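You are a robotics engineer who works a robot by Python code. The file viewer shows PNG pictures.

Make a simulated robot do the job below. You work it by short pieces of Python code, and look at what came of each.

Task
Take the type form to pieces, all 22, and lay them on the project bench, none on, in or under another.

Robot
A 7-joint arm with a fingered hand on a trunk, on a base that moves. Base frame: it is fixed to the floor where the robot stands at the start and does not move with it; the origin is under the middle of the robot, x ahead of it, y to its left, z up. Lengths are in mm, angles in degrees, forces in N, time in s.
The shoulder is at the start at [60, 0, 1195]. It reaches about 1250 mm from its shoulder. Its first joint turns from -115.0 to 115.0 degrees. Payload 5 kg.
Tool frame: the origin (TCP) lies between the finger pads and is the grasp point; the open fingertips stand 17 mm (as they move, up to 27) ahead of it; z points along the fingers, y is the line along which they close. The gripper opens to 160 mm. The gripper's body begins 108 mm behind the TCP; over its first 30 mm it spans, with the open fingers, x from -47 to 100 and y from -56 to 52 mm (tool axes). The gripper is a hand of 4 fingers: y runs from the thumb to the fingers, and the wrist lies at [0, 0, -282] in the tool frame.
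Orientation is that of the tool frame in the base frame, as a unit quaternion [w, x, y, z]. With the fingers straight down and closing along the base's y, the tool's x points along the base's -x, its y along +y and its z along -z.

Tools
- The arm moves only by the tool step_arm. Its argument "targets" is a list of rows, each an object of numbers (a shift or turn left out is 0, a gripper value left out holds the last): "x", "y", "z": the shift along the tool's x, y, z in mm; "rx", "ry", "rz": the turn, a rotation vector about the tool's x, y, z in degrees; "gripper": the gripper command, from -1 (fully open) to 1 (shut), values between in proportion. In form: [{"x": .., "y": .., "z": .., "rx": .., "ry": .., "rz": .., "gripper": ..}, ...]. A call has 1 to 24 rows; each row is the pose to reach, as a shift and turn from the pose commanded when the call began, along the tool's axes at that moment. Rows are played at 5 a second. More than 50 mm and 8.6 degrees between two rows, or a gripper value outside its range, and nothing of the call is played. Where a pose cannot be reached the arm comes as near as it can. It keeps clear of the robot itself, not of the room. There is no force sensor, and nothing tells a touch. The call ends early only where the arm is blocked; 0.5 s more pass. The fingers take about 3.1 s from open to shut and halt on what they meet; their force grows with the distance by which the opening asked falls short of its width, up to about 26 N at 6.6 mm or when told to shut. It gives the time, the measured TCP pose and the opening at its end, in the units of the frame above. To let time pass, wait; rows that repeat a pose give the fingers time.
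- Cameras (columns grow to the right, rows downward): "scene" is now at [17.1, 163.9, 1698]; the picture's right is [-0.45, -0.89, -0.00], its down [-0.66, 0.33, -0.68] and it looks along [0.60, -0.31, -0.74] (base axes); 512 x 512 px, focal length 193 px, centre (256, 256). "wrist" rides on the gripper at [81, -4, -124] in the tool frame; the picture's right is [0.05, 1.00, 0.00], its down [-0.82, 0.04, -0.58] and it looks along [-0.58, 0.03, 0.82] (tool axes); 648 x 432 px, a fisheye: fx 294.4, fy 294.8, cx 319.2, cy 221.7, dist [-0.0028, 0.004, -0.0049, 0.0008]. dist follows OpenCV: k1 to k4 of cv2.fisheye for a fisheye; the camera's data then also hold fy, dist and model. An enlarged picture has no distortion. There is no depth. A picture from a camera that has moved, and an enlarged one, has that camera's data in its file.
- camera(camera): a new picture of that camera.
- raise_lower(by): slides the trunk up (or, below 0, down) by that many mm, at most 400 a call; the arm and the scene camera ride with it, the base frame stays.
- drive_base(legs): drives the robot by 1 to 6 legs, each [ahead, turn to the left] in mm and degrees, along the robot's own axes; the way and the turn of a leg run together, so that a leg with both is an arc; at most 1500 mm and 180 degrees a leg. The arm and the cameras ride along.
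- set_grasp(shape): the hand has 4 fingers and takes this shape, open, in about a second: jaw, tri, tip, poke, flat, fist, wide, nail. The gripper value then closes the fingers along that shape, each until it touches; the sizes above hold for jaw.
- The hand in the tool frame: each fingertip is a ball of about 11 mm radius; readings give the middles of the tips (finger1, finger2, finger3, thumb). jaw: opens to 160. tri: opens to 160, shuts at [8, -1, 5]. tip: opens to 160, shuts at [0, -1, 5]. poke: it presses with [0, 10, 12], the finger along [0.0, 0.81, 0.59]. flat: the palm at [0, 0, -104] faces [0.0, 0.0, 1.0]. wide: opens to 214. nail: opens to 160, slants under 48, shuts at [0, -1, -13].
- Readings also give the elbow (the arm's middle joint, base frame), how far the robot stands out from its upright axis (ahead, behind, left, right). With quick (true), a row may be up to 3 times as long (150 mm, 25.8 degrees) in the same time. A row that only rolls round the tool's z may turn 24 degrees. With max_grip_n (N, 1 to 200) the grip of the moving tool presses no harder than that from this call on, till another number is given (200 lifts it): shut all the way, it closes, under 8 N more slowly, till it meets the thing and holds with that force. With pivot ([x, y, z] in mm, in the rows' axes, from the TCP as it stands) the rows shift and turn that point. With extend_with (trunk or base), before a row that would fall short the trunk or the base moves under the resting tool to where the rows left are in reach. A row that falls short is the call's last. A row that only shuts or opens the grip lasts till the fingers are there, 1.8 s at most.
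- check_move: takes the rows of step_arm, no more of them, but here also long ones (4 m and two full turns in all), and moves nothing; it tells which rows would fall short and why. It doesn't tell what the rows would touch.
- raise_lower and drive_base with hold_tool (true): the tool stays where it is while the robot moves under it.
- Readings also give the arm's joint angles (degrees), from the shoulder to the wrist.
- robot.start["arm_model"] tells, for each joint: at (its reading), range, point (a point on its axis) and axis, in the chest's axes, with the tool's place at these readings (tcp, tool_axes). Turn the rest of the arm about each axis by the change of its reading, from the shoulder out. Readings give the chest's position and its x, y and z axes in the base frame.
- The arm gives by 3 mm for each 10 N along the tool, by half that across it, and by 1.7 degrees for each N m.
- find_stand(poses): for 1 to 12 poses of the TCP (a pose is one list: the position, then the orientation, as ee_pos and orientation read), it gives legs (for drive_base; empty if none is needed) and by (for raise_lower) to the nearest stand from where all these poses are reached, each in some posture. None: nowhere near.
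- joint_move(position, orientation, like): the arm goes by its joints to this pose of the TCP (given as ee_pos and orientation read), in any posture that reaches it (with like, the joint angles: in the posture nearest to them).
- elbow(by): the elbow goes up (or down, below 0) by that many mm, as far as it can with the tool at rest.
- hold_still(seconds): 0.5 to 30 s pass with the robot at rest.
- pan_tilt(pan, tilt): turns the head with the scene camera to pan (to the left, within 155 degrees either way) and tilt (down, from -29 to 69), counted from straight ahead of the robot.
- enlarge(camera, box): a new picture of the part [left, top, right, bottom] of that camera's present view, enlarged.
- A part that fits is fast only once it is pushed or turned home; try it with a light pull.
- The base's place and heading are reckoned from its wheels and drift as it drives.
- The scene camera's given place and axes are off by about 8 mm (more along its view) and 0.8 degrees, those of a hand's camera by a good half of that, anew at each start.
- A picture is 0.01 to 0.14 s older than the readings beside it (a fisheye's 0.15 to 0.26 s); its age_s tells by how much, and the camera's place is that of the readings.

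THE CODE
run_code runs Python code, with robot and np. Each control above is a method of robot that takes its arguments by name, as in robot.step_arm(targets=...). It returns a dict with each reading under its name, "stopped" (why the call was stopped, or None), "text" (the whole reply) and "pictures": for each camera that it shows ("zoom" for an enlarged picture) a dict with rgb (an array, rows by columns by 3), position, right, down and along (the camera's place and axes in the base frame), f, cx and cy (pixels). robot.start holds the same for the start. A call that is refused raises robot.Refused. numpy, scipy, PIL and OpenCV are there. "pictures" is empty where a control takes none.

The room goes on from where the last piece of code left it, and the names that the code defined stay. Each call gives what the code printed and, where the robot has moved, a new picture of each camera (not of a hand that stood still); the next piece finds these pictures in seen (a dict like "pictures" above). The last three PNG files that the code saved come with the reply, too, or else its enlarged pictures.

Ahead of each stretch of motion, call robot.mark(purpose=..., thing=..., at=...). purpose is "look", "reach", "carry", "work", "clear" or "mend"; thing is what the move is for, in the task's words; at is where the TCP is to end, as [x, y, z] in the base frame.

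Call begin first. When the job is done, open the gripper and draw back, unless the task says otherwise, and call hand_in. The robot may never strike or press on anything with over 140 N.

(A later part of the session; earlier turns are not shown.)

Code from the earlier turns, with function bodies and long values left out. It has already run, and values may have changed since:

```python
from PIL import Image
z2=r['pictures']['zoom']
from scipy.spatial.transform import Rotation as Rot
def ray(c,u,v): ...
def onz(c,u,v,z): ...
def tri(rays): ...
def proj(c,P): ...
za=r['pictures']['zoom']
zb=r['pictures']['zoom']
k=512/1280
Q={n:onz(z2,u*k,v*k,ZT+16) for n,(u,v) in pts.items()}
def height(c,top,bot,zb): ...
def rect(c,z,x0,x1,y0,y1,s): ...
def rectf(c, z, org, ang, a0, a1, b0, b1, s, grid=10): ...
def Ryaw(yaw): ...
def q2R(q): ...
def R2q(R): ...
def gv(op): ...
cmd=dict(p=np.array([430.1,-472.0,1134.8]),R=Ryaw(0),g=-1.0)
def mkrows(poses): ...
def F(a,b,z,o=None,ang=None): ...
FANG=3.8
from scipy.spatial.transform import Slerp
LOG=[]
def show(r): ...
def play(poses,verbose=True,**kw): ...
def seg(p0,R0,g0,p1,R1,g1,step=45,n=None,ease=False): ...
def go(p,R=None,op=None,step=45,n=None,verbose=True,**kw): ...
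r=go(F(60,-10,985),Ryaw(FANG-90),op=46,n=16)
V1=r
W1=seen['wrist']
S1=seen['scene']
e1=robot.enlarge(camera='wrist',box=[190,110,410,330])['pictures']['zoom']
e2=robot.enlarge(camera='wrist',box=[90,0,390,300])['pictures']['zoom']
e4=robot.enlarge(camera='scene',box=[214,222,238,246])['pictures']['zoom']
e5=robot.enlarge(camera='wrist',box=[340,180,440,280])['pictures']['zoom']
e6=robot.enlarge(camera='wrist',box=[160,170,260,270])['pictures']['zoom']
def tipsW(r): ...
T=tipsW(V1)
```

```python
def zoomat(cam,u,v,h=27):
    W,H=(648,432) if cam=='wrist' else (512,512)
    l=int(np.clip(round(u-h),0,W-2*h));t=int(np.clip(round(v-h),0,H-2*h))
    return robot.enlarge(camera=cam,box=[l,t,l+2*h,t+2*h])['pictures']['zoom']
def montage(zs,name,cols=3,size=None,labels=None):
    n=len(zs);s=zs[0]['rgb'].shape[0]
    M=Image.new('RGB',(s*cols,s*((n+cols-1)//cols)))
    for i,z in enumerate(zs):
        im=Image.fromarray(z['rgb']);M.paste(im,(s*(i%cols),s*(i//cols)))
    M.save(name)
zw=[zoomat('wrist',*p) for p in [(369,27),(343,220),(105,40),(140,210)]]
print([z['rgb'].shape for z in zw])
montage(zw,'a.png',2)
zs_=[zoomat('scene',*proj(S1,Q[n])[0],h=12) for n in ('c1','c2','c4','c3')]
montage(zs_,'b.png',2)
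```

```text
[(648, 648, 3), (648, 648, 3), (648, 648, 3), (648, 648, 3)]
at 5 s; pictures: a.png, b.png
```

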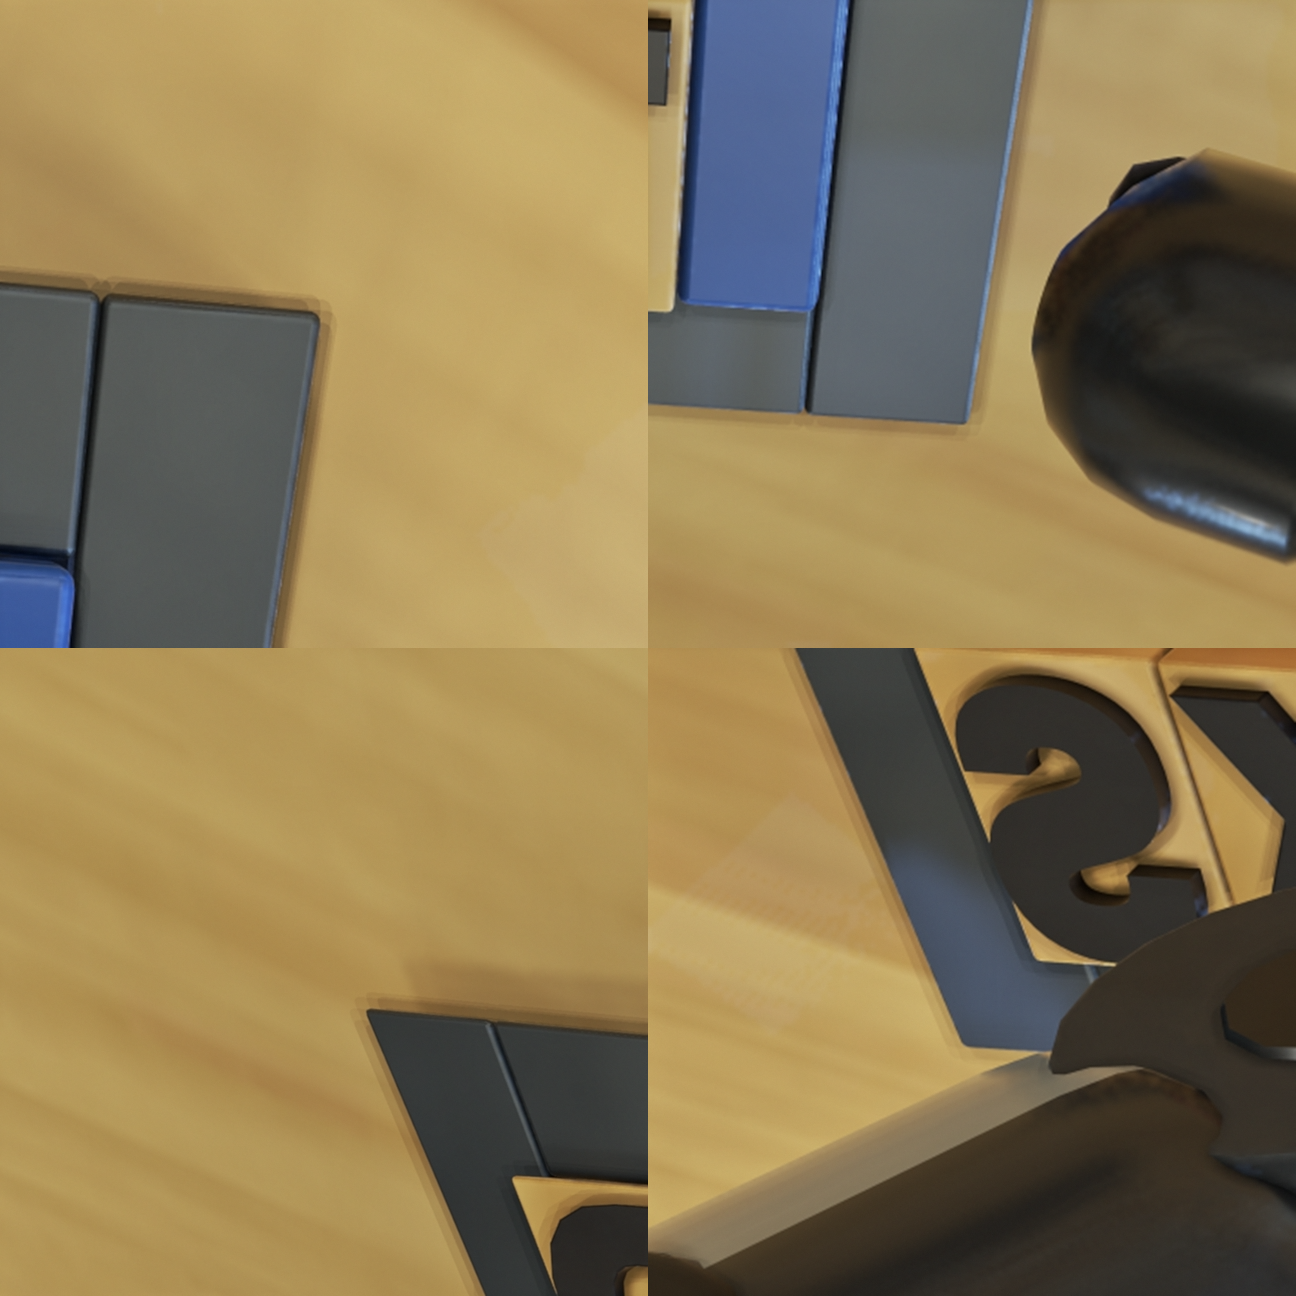

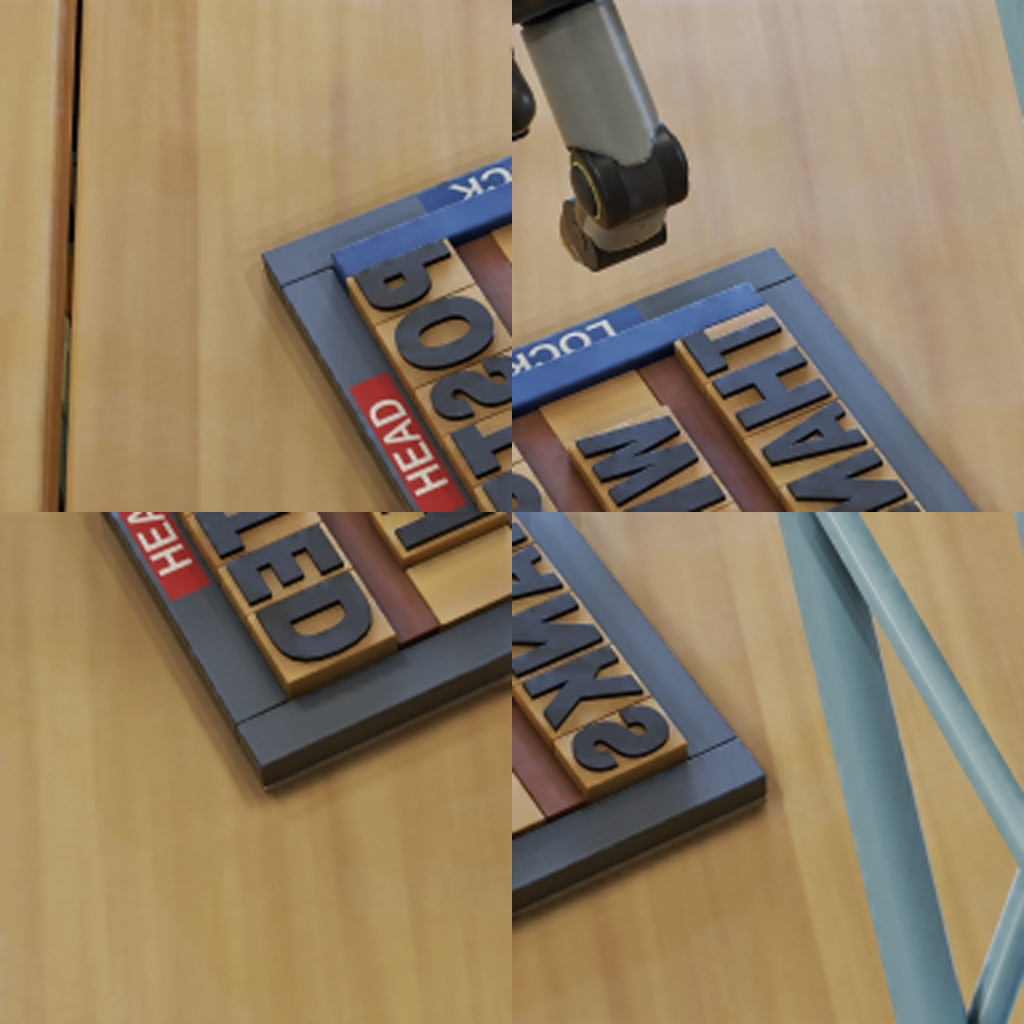

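```python
from scipy.optimize import least_squares
def corr(c,x):
    M=np.stack([c['right'],c['down'],c['along']],1).astype(float)
    U,_,Vt=np.linalg.svd(M);M=U@Vt
    M2=M@Rot.from_rotvec(x[3:6],degrees=True).as_matrix()
    d=dict(c);d['position']=np.array(c['position'])+M@x[:3];d['right'],d['down'],d['along']=M2.T
    return d
OBS=[]  # (camtype, cam, name or fixed point, (u,v), sigma_mm)
for z,n,uv in [(zw[0],'c1',(319,314)),(zw[1],'c2',(322,423)),(zw[2],'c4',(367,362)),(zw[3],'c3',(316,398))]:
    OBS.append(('w',z,n,uv,0.5))
for z,n,uv in [(zs_[0],'c1',(262,254)),(zs_[1],'c2',(263,248)),(zs_[2],'c4',(262,256)),(zs_[3],'c3',(254,262))]:
    OBS.append(('s',z,n,uv,0.7))
OBS+= [('s',zb,'tc',(301,235),2.5),('w',za,'tc',(298,300),2.5)]
OBS+= [('s',e4,T[1],(204,254),1.5)]
SIL=[(zw[1],T[1],[(385,345),(392,300),(412,250),(440,215),(398,420),(437,472),(480,500)]),
     (e6,T[3],[(570,320),(566,265),(545,222),(510,180),(560,360),(540,390),(500,422)])]
def unpack(x):
    cx,cy,cz,ang,L,W=x[12:18]
    P={n:F(sa*L/2,sb*W/2,cz,(cx,cy),ang) for n,(sa,sb) in dict(c1=(1,1),c2=(1,-1),c3=(-1,-1),c4=(-1,1)).items()}
    P['tc']=np.array([x[18],x[19],cz-x[21]])
    return P
def resid(x):
    P=unpack(x);res=[]
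    res+=list(x[0:3]/np.array([5,5,8]))+list(x[3:6]/0.5)+list(x[6:9]/np.array([3,3,4]))+list(x[9:12]/0.35)+[(x[20]-11)/0.7,(x[21]-15)/2]
    for t,c,n,uv,s in OBS:
        cc=corr(c,x[0:6] if t=='s' else x[6:12]);p=P[n] if isinstance(n,str) else n
        o,d=ray(cc,*uv);res+=list(np.cross(p-o,d)/s)
    for c,p,uvs in SIL:
        cc=corr(c,x[6:12])
        for uv in uvs:
            o,d=ray(cc,*uv);res.append((np.linalg.norm(np.cross(p-o,d))-x[20])/1.5)
    return np.array(res)
x0=np.r_[np.zeros(12),735,-53,865,3.8,227,194,360,-380,11,15]
def fit():
    global X
    s=least_squares(resid,x0);X=s.x
    C=np.linalg.inv(s.jac.T@s.jac)
    with np.printoptions(precision=2):
        print('scene',X[:6],'wrist',X[6:12]);print('chase',X[12:18],'sd',np.sqrt(np.diag(C))[12:18],X[18:],'cost',s.cost)
    return s
s=fit();print(s.fun)
```

```text
scene [ 4.13 -1.35 -8.19  0.    0.53  0.61] wrist [ 5.64  1.3   1.99 -0.4   0.25 -0.33]
chase [719.94 -64.02 875.98   2.73 225.89 192.2 ] sd [0.89 1.15 1.68 0.24 1.35 1.11] [ 349.5  -382.78   11.26   16.3 ] cost 10.700977145597772
[ 0.8 -0.3 -1.   0.   1.1  1.2  1.9  0.4  0.5 -1.2  0.7 -0.9  0.4  0.6
  0.1  0.2  0.  -0.6 -0.4  0.2 -0.2  0.2  0.2  1.1 -0.2 -0.7  0.2  0.
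  0.2 -0.4  0.1 -0.4  0.   0.5 -0.1 -0.5 -1.1  0.1  1.1  0.2  0.3 -1.
 -0.   0.   0.7  0.9  0.6  0.1  0.1  0.1 -0.   0.2 -0.1 -0.3 -0.  -0.3
 -0.4 -0.1  0.3  0.5  0.7]
at 5 s; pictures: none, as the robot has not moved
```

```python
org=X[12:15].copy();FANG=float(X[15])
robot.mark(purpose='reach',thing='lock bar',at=[float(v) for v in F(86,0,894)])
r=robot.set_grasp(shape='tip');cmd['g']=-1.0
r=go(F(86,0,922),Ryaw(FANG-90),op=22,n=13)
print(r['text'])
```

```text
t 8.7 pos [805.8, -60.2, 921.3] err [-0.  -0.3 -0.7] op 28.5 tips [[29.2, 121.6, -13.2], [0.8, 18.6, 4.6], [-30.1, 122.2, -12.3], [-0.8, -26.6, 3.2]] stop None
t: 8.7
ee_pos: [805.8, -60.2, 921.3]
orientation: [-0.001, 0.689, 0.724, 0.0]
opening: 28.5
shape: tip
fingertips: [[29.2, 121.6, -13.2], [0.8, 18.6, 4.6], [-30.1, 122.2, -12.3], [-0.8, -26.6, 3.2]]
joint angles: [11.7, 47.7, 10.6, 88.5, -11.0, 44.9, 0.6]
elbow: [448.2, -72.5, 1500.8]
joints allow a turn about the tool's z of: [220.0, -200.0]
trunk travel left (down, up): [-550.0, 440.0]
robot x, y, heading: [0.0, -1.4, 0.1]
stands out: [945.0, 310.0, 350.0, 350.0]
chest position: [0.8, -0.4, 1195.3]
chest axes: [[1.0, 0.0, -0.0001], [0.0, 1.0, -0.0001], [0.0001, 0.0001, 1.0]]
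head pan, tilt: [-26.9, 47.4]
at 9 s; pictures: scene, wrist
```

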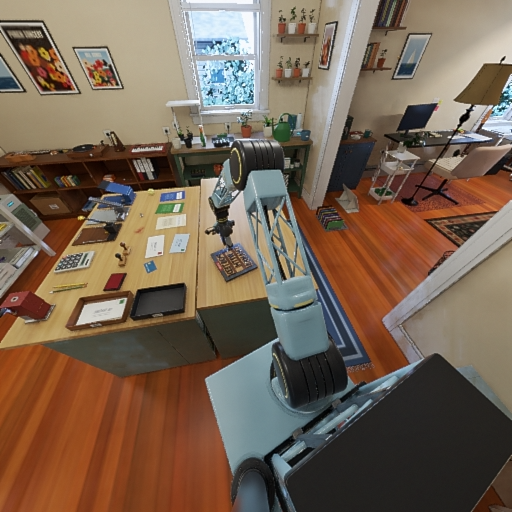

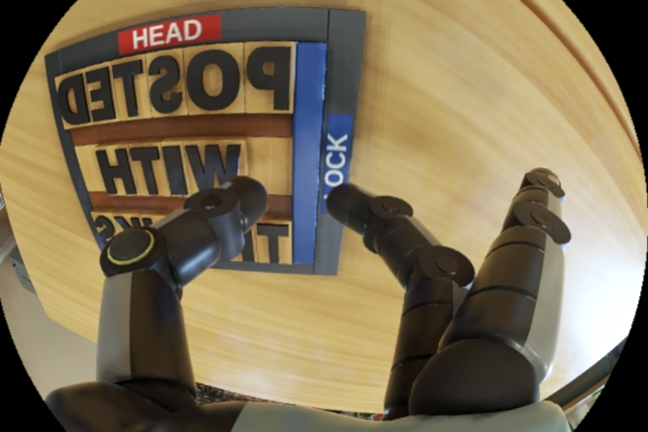

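```python
r=robot.camera(camera='wrist');print(r.keys());print(r['text'])
W2=r['pictures']['wrist']
zw2=[zoomat('wrist',*p) for p in [(365,27),(338,273),(47,56),(110,250)]]
montage(zw2,'a.png',2)
e7=robot.enlarge(camera='wrist',box=[220,120,380,280])['pictures']['zoom']
Image.fromarray(e7['rgb']).resize((1296,1296),Image.LANCZOS).save('b.png')
e8=robot.enlarge(camera='scene',box=[208,226,248,266])['pictures']['zoom']
Image.fromarray(e8['rgb']).resize((1024,1024),Image.LANCZOS).save('c.png')
```

```text
dict_keys(['stopped', 'text', 'taken', 'pictures'])
taken
at 9 s; pictures: a.png, b.png, c.png
```

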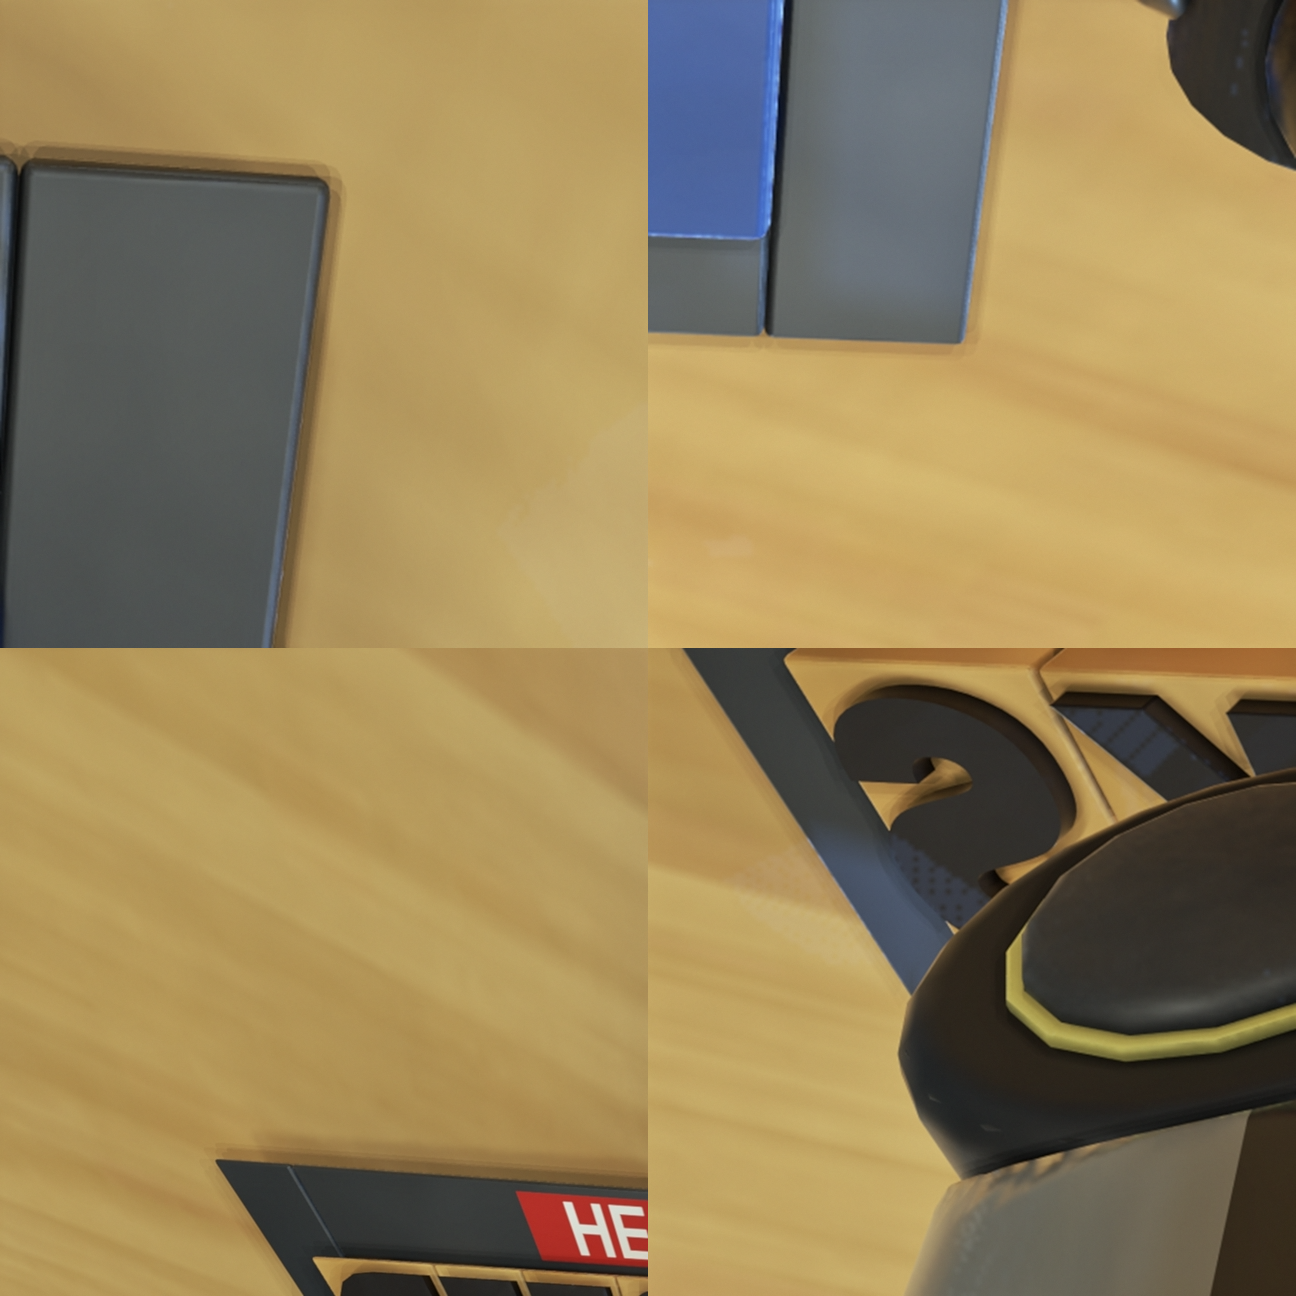

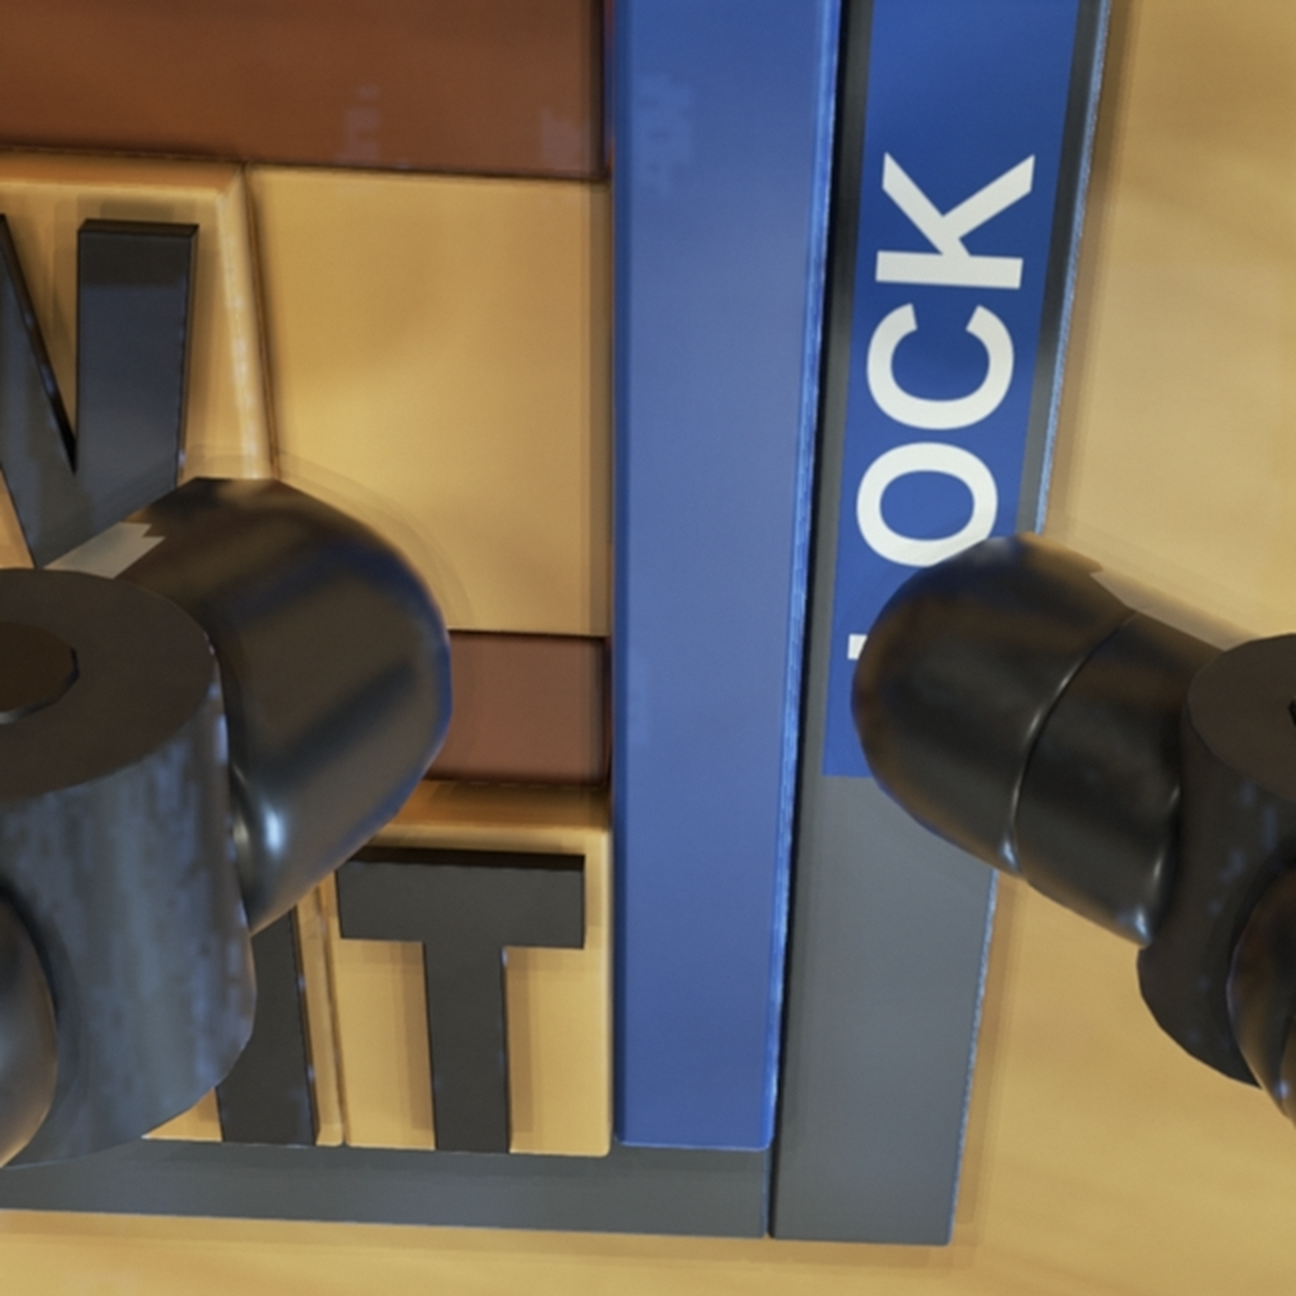

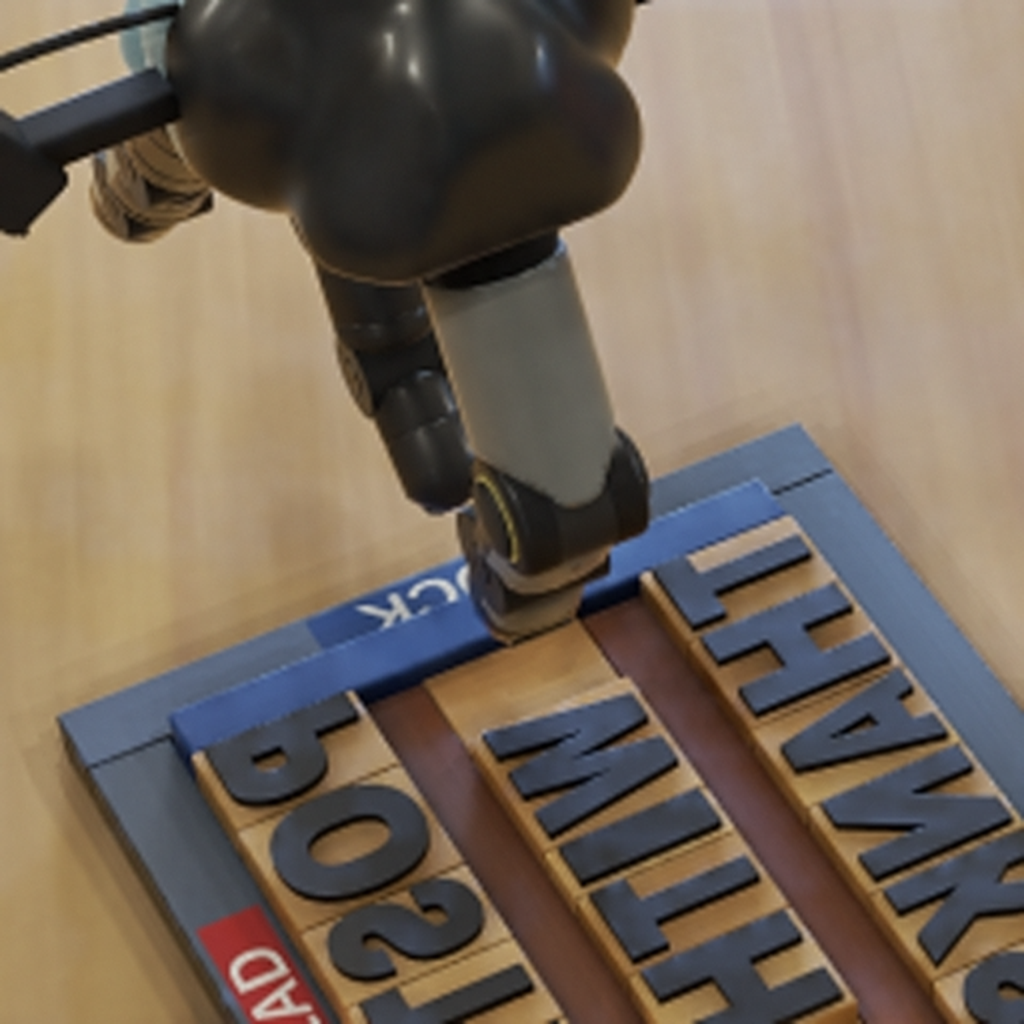

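```python
for z,n,uv in [(zw2[0],'c1',(328,180)),(zw2[1],'c2',(318,343)),(zw2[2],'c4',(216,512))]:
    OBS.append(('w',z,n,uv,0.5))
s=fit();print(s.fun[-25:])
def CW(c): return corr(c,X[6:12])
def CS(c): return corr(c,X[0:6])
org=X[12:15].copy();FANG=float(X[15])
def toF(p):
    d=np.array(p)[:2]-org[:2];ca,sa=np.cos(np.radians(FANG)),np.sin(np.radians(FANG))
    return np.array([d[0]*ca+d[1]*sa,-d[0]*sa+d[1]*ca,p[2]])
def ballfit(c,uvs,z):
    def f(x):
        p=np.array([x[0],x[1],z]);return [np.linalg.norm(np.cross(p-ray(c,*uv)[0],ray(c,*uv)[1]))-x[2] for uv in uvs]
    p0=onz(c,*np.mean(uvs,0),z)
    best=min([least_squares(f,[p0[0]+dx,p0[1]+dy,11]) for dx,dy in ((8,0),(-8,0),(0,8),(0,-8))],key=lambda s:s.cost)
    return toF(np.array([best.x[0],best.x[1],z])),best.x[2],best.cost
h=lambda L:[(u/2,v/2) for u,v in L]
print('thumb',ballfit(CW(e7),h([(452,690),(440,620),(400,555),(340,512),(435,752),(400,812)]),921.3-3.7))
print('finger',ballfit(CW(e7),h([(852,690),(870,625),(910,575),(960,545),(865,755),(900,805)]),921.3-5))
print('tcp',toF(np.array([805.8,-60.2,921.3])))
def t2(a,b): 
    p,e=tri([ray(*a),ray(*b)]);return toF(p),np.round(e[0],1)
print('bar far right top',t2((CW(e7),770/2,1149/2),(CS(e8),760/2,481/2)))
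print('T3 shoulder corner',t2((CW(e7),608/2,1156/2),(CS(e8),793/2,517/2)))
print('T3 shoulder inner',t2((CW(e7),608/2,828/2),(CS(e8),641/2,573/2)))
print('W shoulder corner',t2((CW(e7),228/2,188/2),(CS(e8),472/2,732/2)))
print('reglet1 corner',t2((CW(e7),603/2,180/2),(CS(e8),424/2,680/2)))
print('reglet2 corner',t2((CW(e7),603/2,636/2),(CS(e8),582/2,618/2)))
print('T relief',t2((CW(e7),510/2,1151/2),(CS(e8),798/2,537/2)))
```

```text
scene [ 4.49 -1.99 -5.05  0.02  0.51  0.48] wrist [ 6.58  0.54  1.62 -0.69 -0.13 -0.5 ]
chase [718.75 -64.26 878.12   2.85 224.77 190.99] sd [0.77 1.12 1.5  0.23 1.17 0.98] [ 351.11 -384.11   11.21   16.73] cost 22.605364312575777
[ 0.9  0.4 -0.7  2.3  0.2  0.4  0.3 -0.2 -0.9  1.3  1.2  0.1  0.1  0.1
  0.   0.2 -0.1 -0.4 -0.  -0.3 -0.4 -0.1  0.3  0.5  0.8]
thumb (array([552.7, 141.5, 917.6]), np.float64(484.7422063888432), np.float64(0.00255477906204273))
finger (array([-687.3,  198.2,  916.3]), np.float64(795.6263974016105), np.float64(0.007111160400367343))
tcp [ 87.1  -0.3 921.3]
bar far right top (array([ 91.7, -73.6, 886.6]), np.float64(0.4))
T3 shoulder corner (array([ 76. , -74.4, 887.6]), np.float64(0.5))
T3 shoulder inner (array([ 76.1, -34.7, 888.4]), np.float64(0.1))
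W shoulder corner (array([ 48.9,  20.7, 889.1]), np.float64(0.0))
reglet1 corner (array([ 75.2,  21.1, 883. ]), np.float64(0.5))
reglet2 corner (array([ 75.2, -18.6, 882.7]), np.float64(0.2))
T relief (array([ 66.8, -71.3, 890.5]), np.float64(0.6))
at 9 s; pictures: none, as the robot has not moved
```

```python
def ballfit(c,uvs,z,r0=11.2):
    rs=[ray(c,*uv) for uv in uvs]
    def f(x):
        p=np.array([x[0],x[1],z]);return [np.linalg.norm(np.cross(p-o,d))-x[2] for o,d in rs]+[(x[2]-r0)*0.3]
    p0=onz(c,*np.mean(uvs,0),z)
    best=min([least_squares(f,[p0[0]+dx,p0[1]+dy,11]) for dx,dy in ((8,0),(-8,0),(0,8),(0,-8))],key=lambda s:s.cost)
    return toF(np.array([best.x[0],best.x[1],z])),round(best.x[2],1),round(best.cost,2)
print('thumb',ballfit(CW(e7),h([(452,690),(440,620),(400,555),(340,512),(435,752),(400,812)]),921.3-3.7))
print('finger',ballfit(CW(e7),h([(852,690),(870,625),(910,575),(960,545),(865,755),(900,805)]),921.3-5))
rectf(CW(e2),887,org,FANG,-120,120,-105,105,5).save('a.png')
rectf(CW(e7),887,org,FANG,30,120,-105,50,7).save('b.png')
```

```text
thumb (array([ 55.6,  -2.6, 917.6]), np.float64(12.3), np.float64(0.09))
finger (array([105.8,  -1.5, 916.3]), np.float64(10.7), np.float64(0.02))
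at 9 s; pictures: a.png, b.png
```

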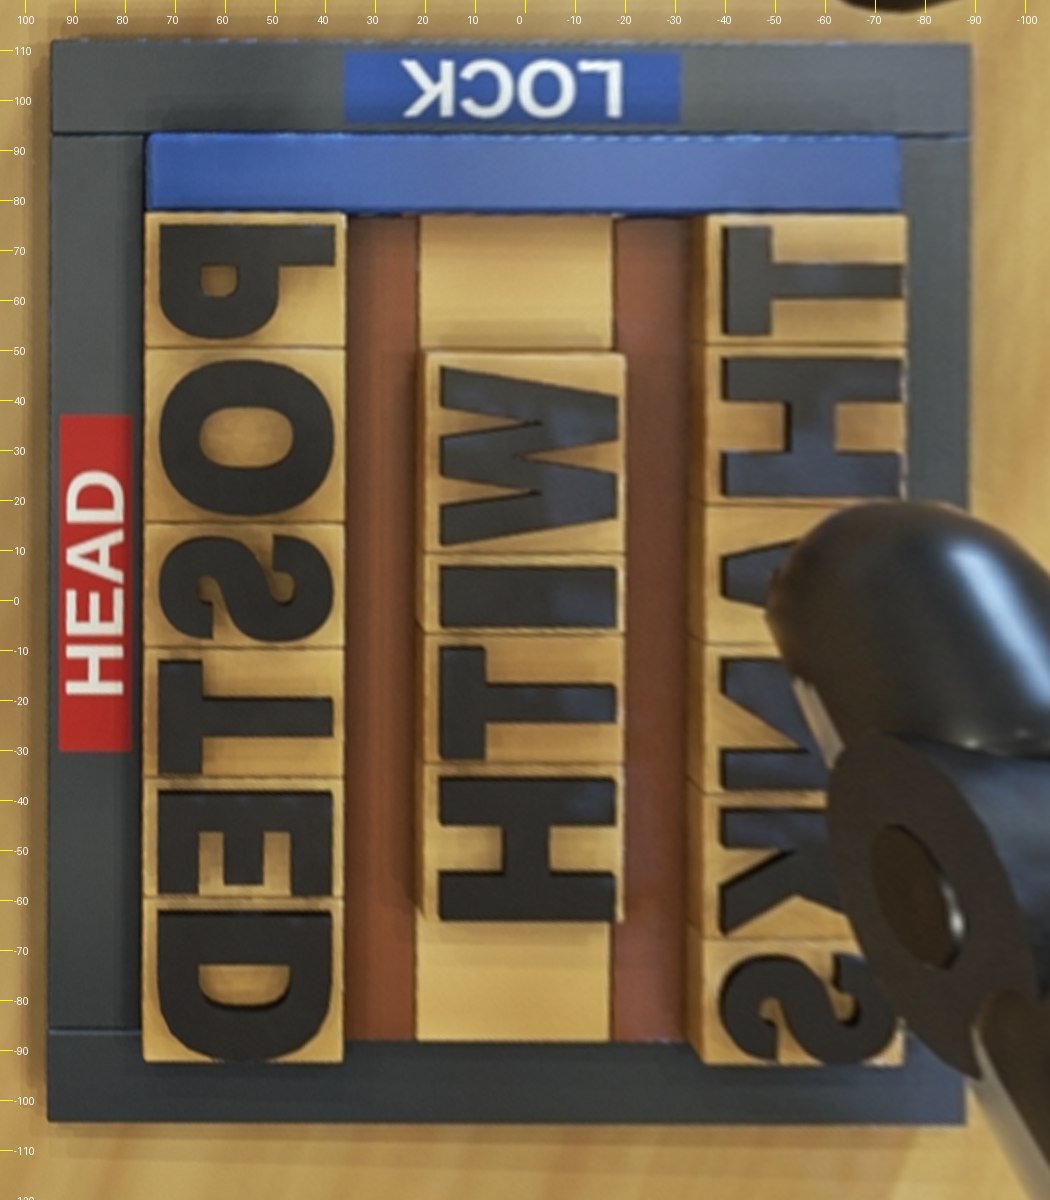

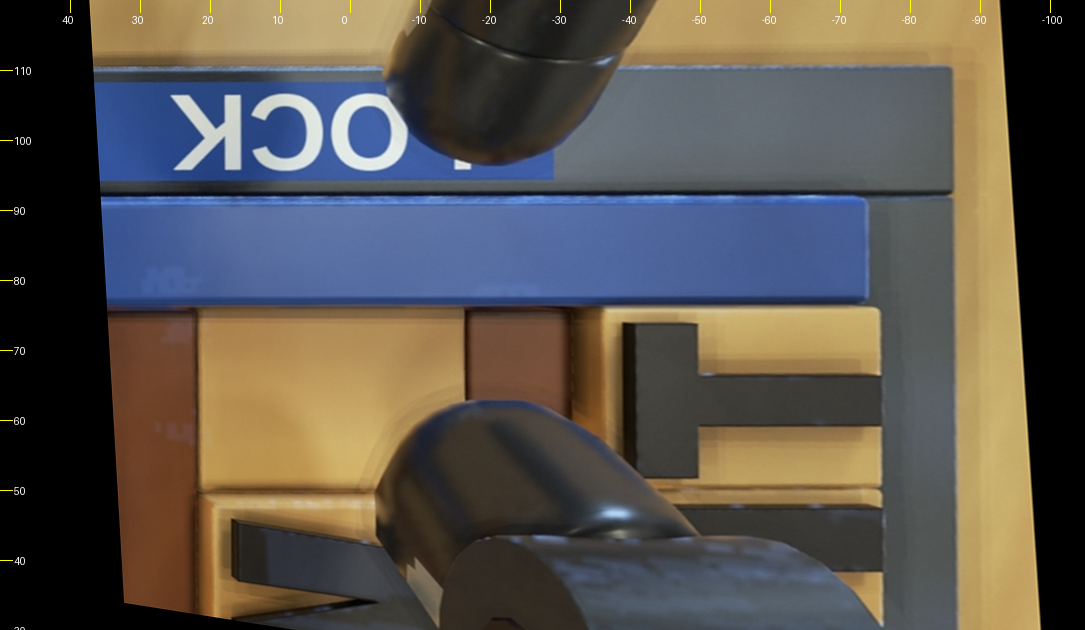

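```python
r=robot.hold_still(seconds=0.5);show(r);V2=r
e9=robot.enlarge(camera='wrist',box=[220,120,380,280])['pictures']['zoom']
Image.fromarray(e9['rgb']).resize((1296,1296),Image.LANCZOS).save('b.png')
print(e9['position'],e7['position'])
```

```text
t 9.3 pos [806.0, -60.3, 921.1] err [ 0.2 -0.4 -0.9] op 21.8 tips [[30.1, 118.6, -9.1], [-0.9, 16.7, 5.1], [-29.5, 120.1, -10.1], [0.0, -22.2, 4.7]] stop None
[ 797.1   19.6 1045.2] [ 797.    19.7 1045.3]
at 9 s; pictures: scene, wrist, b.png
```

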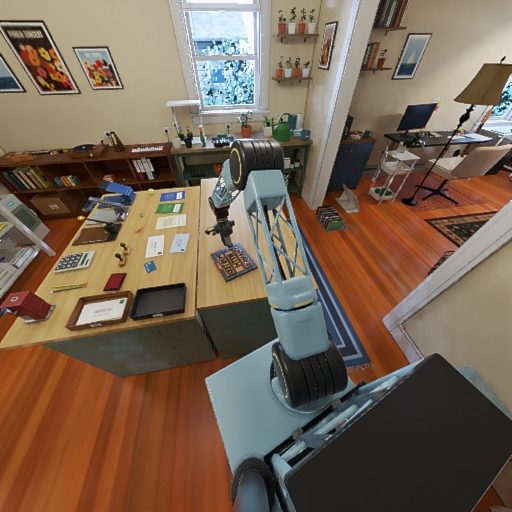

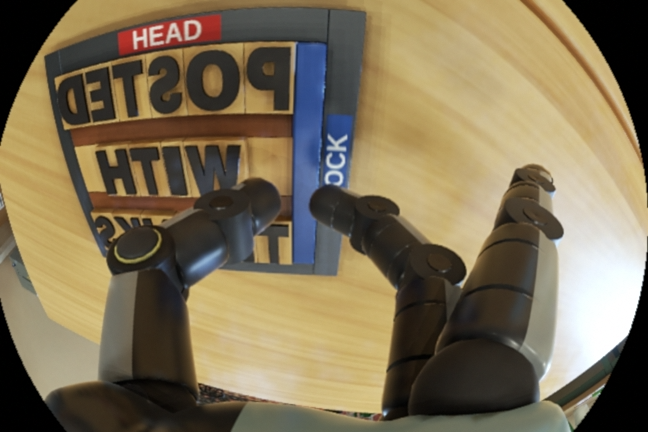

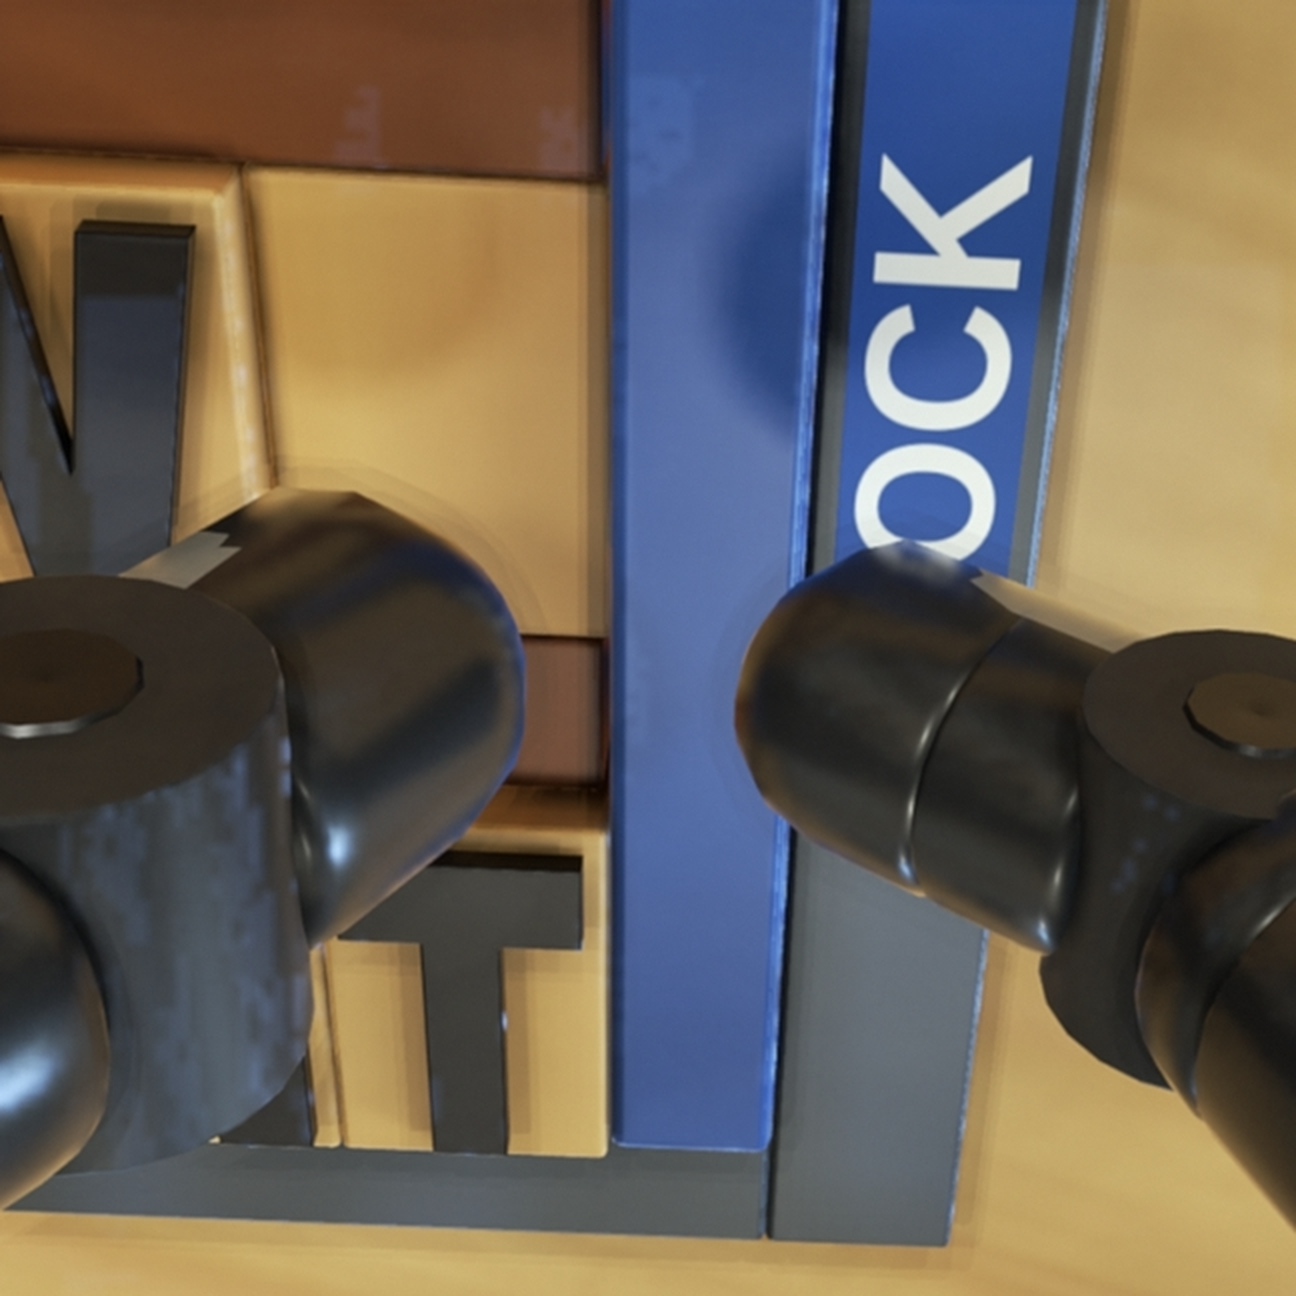

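```python
T2=tipsW(V2)
SIL=[(e9,T2[3],h([(525,690),(518,635),(490,585),(440,540),(512,750),(470,820)]),1),
     (e9,T2[1],h([(735,710),(748,650),(780,600),(835,560),(745,760),(775,812)]),0)]
OBS=[o for o in OBS if isinstance(o[2],str)]
def resid(x):
    P=unpack(x);res=[]
    res+=list(x[0:3]/np.array([5,5,8]))+list(x[3:6]/0.5)+list(x[6:9]/np.array([3,3,4]))+list(x[9:12]/0.35)+[(x[20]-11)/0.7,(x[21]-15)/2,(x[22]-12.5)/1]
    for t,c,n,uv,s in OBS:
        cc=corr(c,x[0:6] if t=='s' else x[6:12]);p=P[n] if isinstance(n,str) else n
        o,d=ray(cc,*uv);res+=list(np.cross(p-o,d)/s)
    for c,p,uvs,th in SIL:
        cc=corr(c,x[6:12])
        for uv in uvs:
            o,d=ray(cc,*uv);res.append((np.linalg.norm(np.cross(p-o,d))-x[22 if th else 20])/1.2)
    return np.array(res)
x0=np.r_[X[:22],12.5]
s=fit();print(s.fun)
org=X[12:15].copy();FANG=float(X[15])
print('thumb',ballfit(CW(e9),SIL[0][2],T2[3][2],12.5),toF(T2[3]))
print('finger',ballfit(CW(e9),SIL[1][2],T2[1][2]),toF(T2[1]))
print('bar far right top',t2((CW(e7),770/2,1149/2),(CS(e8),760/2,481/2)))
print('T3 shoulder corner',t2((CW(e7),608/2,1156/2),(CS(e8),793/2,517/2)))
print('T3 shoulder inner',t2((CW(e7),608/2,828/2),(CS(e8),641/2,573/2)))
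print('W shoulder corner',t2((CW(e7),228/2,188/2),(CS(e8),472/2,732/2)))
print('reglet1 corner',t2((CW(e7),603/2,180/2),(CS(e8),424/2,680/2)))
print('reglet2 corner',t2((CW(e7),603/2,636/2),(CS(e8),582/2,618/2)))
print('chase c2',t2((CW(e7),950/2,1245/2),(CS(e8),802/2,425/2)))
print('T relief',t2((CW(e7),510/2,1151/2),(CS(e8),798/2,537/2)))
```

```text
scene [ 3.51 -0.82 -2.87  0.05  0.46  0.57] wrist [11.31 -1.55  4.07 -0.67 -0.2  -0.48]
chase [722.8  -63.59 874.2    2.8  225.67 191.57] sd [0.91 1.61 2.5  0.24 1.18 0.98] [ 351.6  -380.95   11.65   15.86   12.41] cost 25.754780072858395
[ 0.7 -0.2 -0.4  0.1  0.9  1.1  3.8 -0.5  1.  -1.9 -0.6 -1.4  0.9  0.4
 -0.1  0.1 -1.6 -0.1 -0.3 -1.   0.7  1.2 -1.5 -1.   0.6  0.1 -0.6  0.4
  0.2  0.4 -0.4  0.3 -0.5  0.2  0.6  0.1 -0.4 -1.   0.1  0.9 -0.3  0.5
 -0.9  0.5  0.1 -0.7  2.2  0.1  0.2  0.2 -0.2 -1.   1.6  1.2  0.2  0.1
 -0.3 -0.7  0.2  0.4  0.5  0.5  0.4  0.2  0.2 -0.1]
thumb (array([ 61.6,  -1.6, 916.4]), np.float64(12.0), np.float64(0.05)) [ 61.1  -0.8 916.4]
finger (array([ 98.6,  -1.1, 916. ]), np.float64(10.8), np.float64(0.02)) [100.   -1.7 916. ]
bar far right top (array([ 92.1, -73.8, 882.6]), np.float64(0.5))
T3 shoulder corner (array([ 76.3, -74.7, 883.6]), np.float64(0.6))
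T3 shoulder inner (array([ 76.4, -34.9, 884.4]), np.float64(0.2))
W shoulder corner (array([ 49.2,  20.7, 885.1]), np.float64(0.1))
reglet1 corner (array([ 75.6,  21.1, 879. ]), np.float64(0.6))
reglet2 corner (array([ 75.5, -18.7, 878.7]), np.float64(0.4))
chase c2 (array([112.1, -94.6, 874.6]), np.float64(0.4))
T relief (array([ 67.1, -71.6, 886.5]), np.float64(0.8))
at 9 s; pictures: none, as the robot has not moved
```

```python
print(toF(cmd['p']))
a0=toF(cmd['p'])[0]+4
ps=seg(cmd['p'],cmd['R'],cmd['g'],F(a0,1,910),Ryaw(FANG-90),gv(26),n=2)
ps+=seg(ps[-1][0],ps[-1][1],gv(26),F(a0,1,900),Ryaw(FANG-90),gv(26),n=2)
r=play(ps)
e10=robot.enlarge(camera='wrist',box=[220,120,380,280])['pictures']['zoom']
Image.fromarray(e10['rgb']).resize((1296,1296),Image.LANCZOS).save('b.png')
e11=robot.enlarge(camera='scene',box=[212,232,242,262])['pictures']['zoom']
Image.fromarray(e11['rgb']).resize((1024,1024),Image.LANCZOS).save('c.png')
```

```text
[ 83.1  -0.4 922. ]
t 10.5 pos [808.9, -58.4, 898.5] err [-0.9 -0.1 -1.5] op 26.3 tips [[30.1, 118.6, -9.1], [-0.3, 22.9, 5.9], [-29.5, 120.1, -10.1], [-0.1, -25.4, 4.0]] stop None
at 11 s; pictures: scene, wrist, b.png, c.png
```

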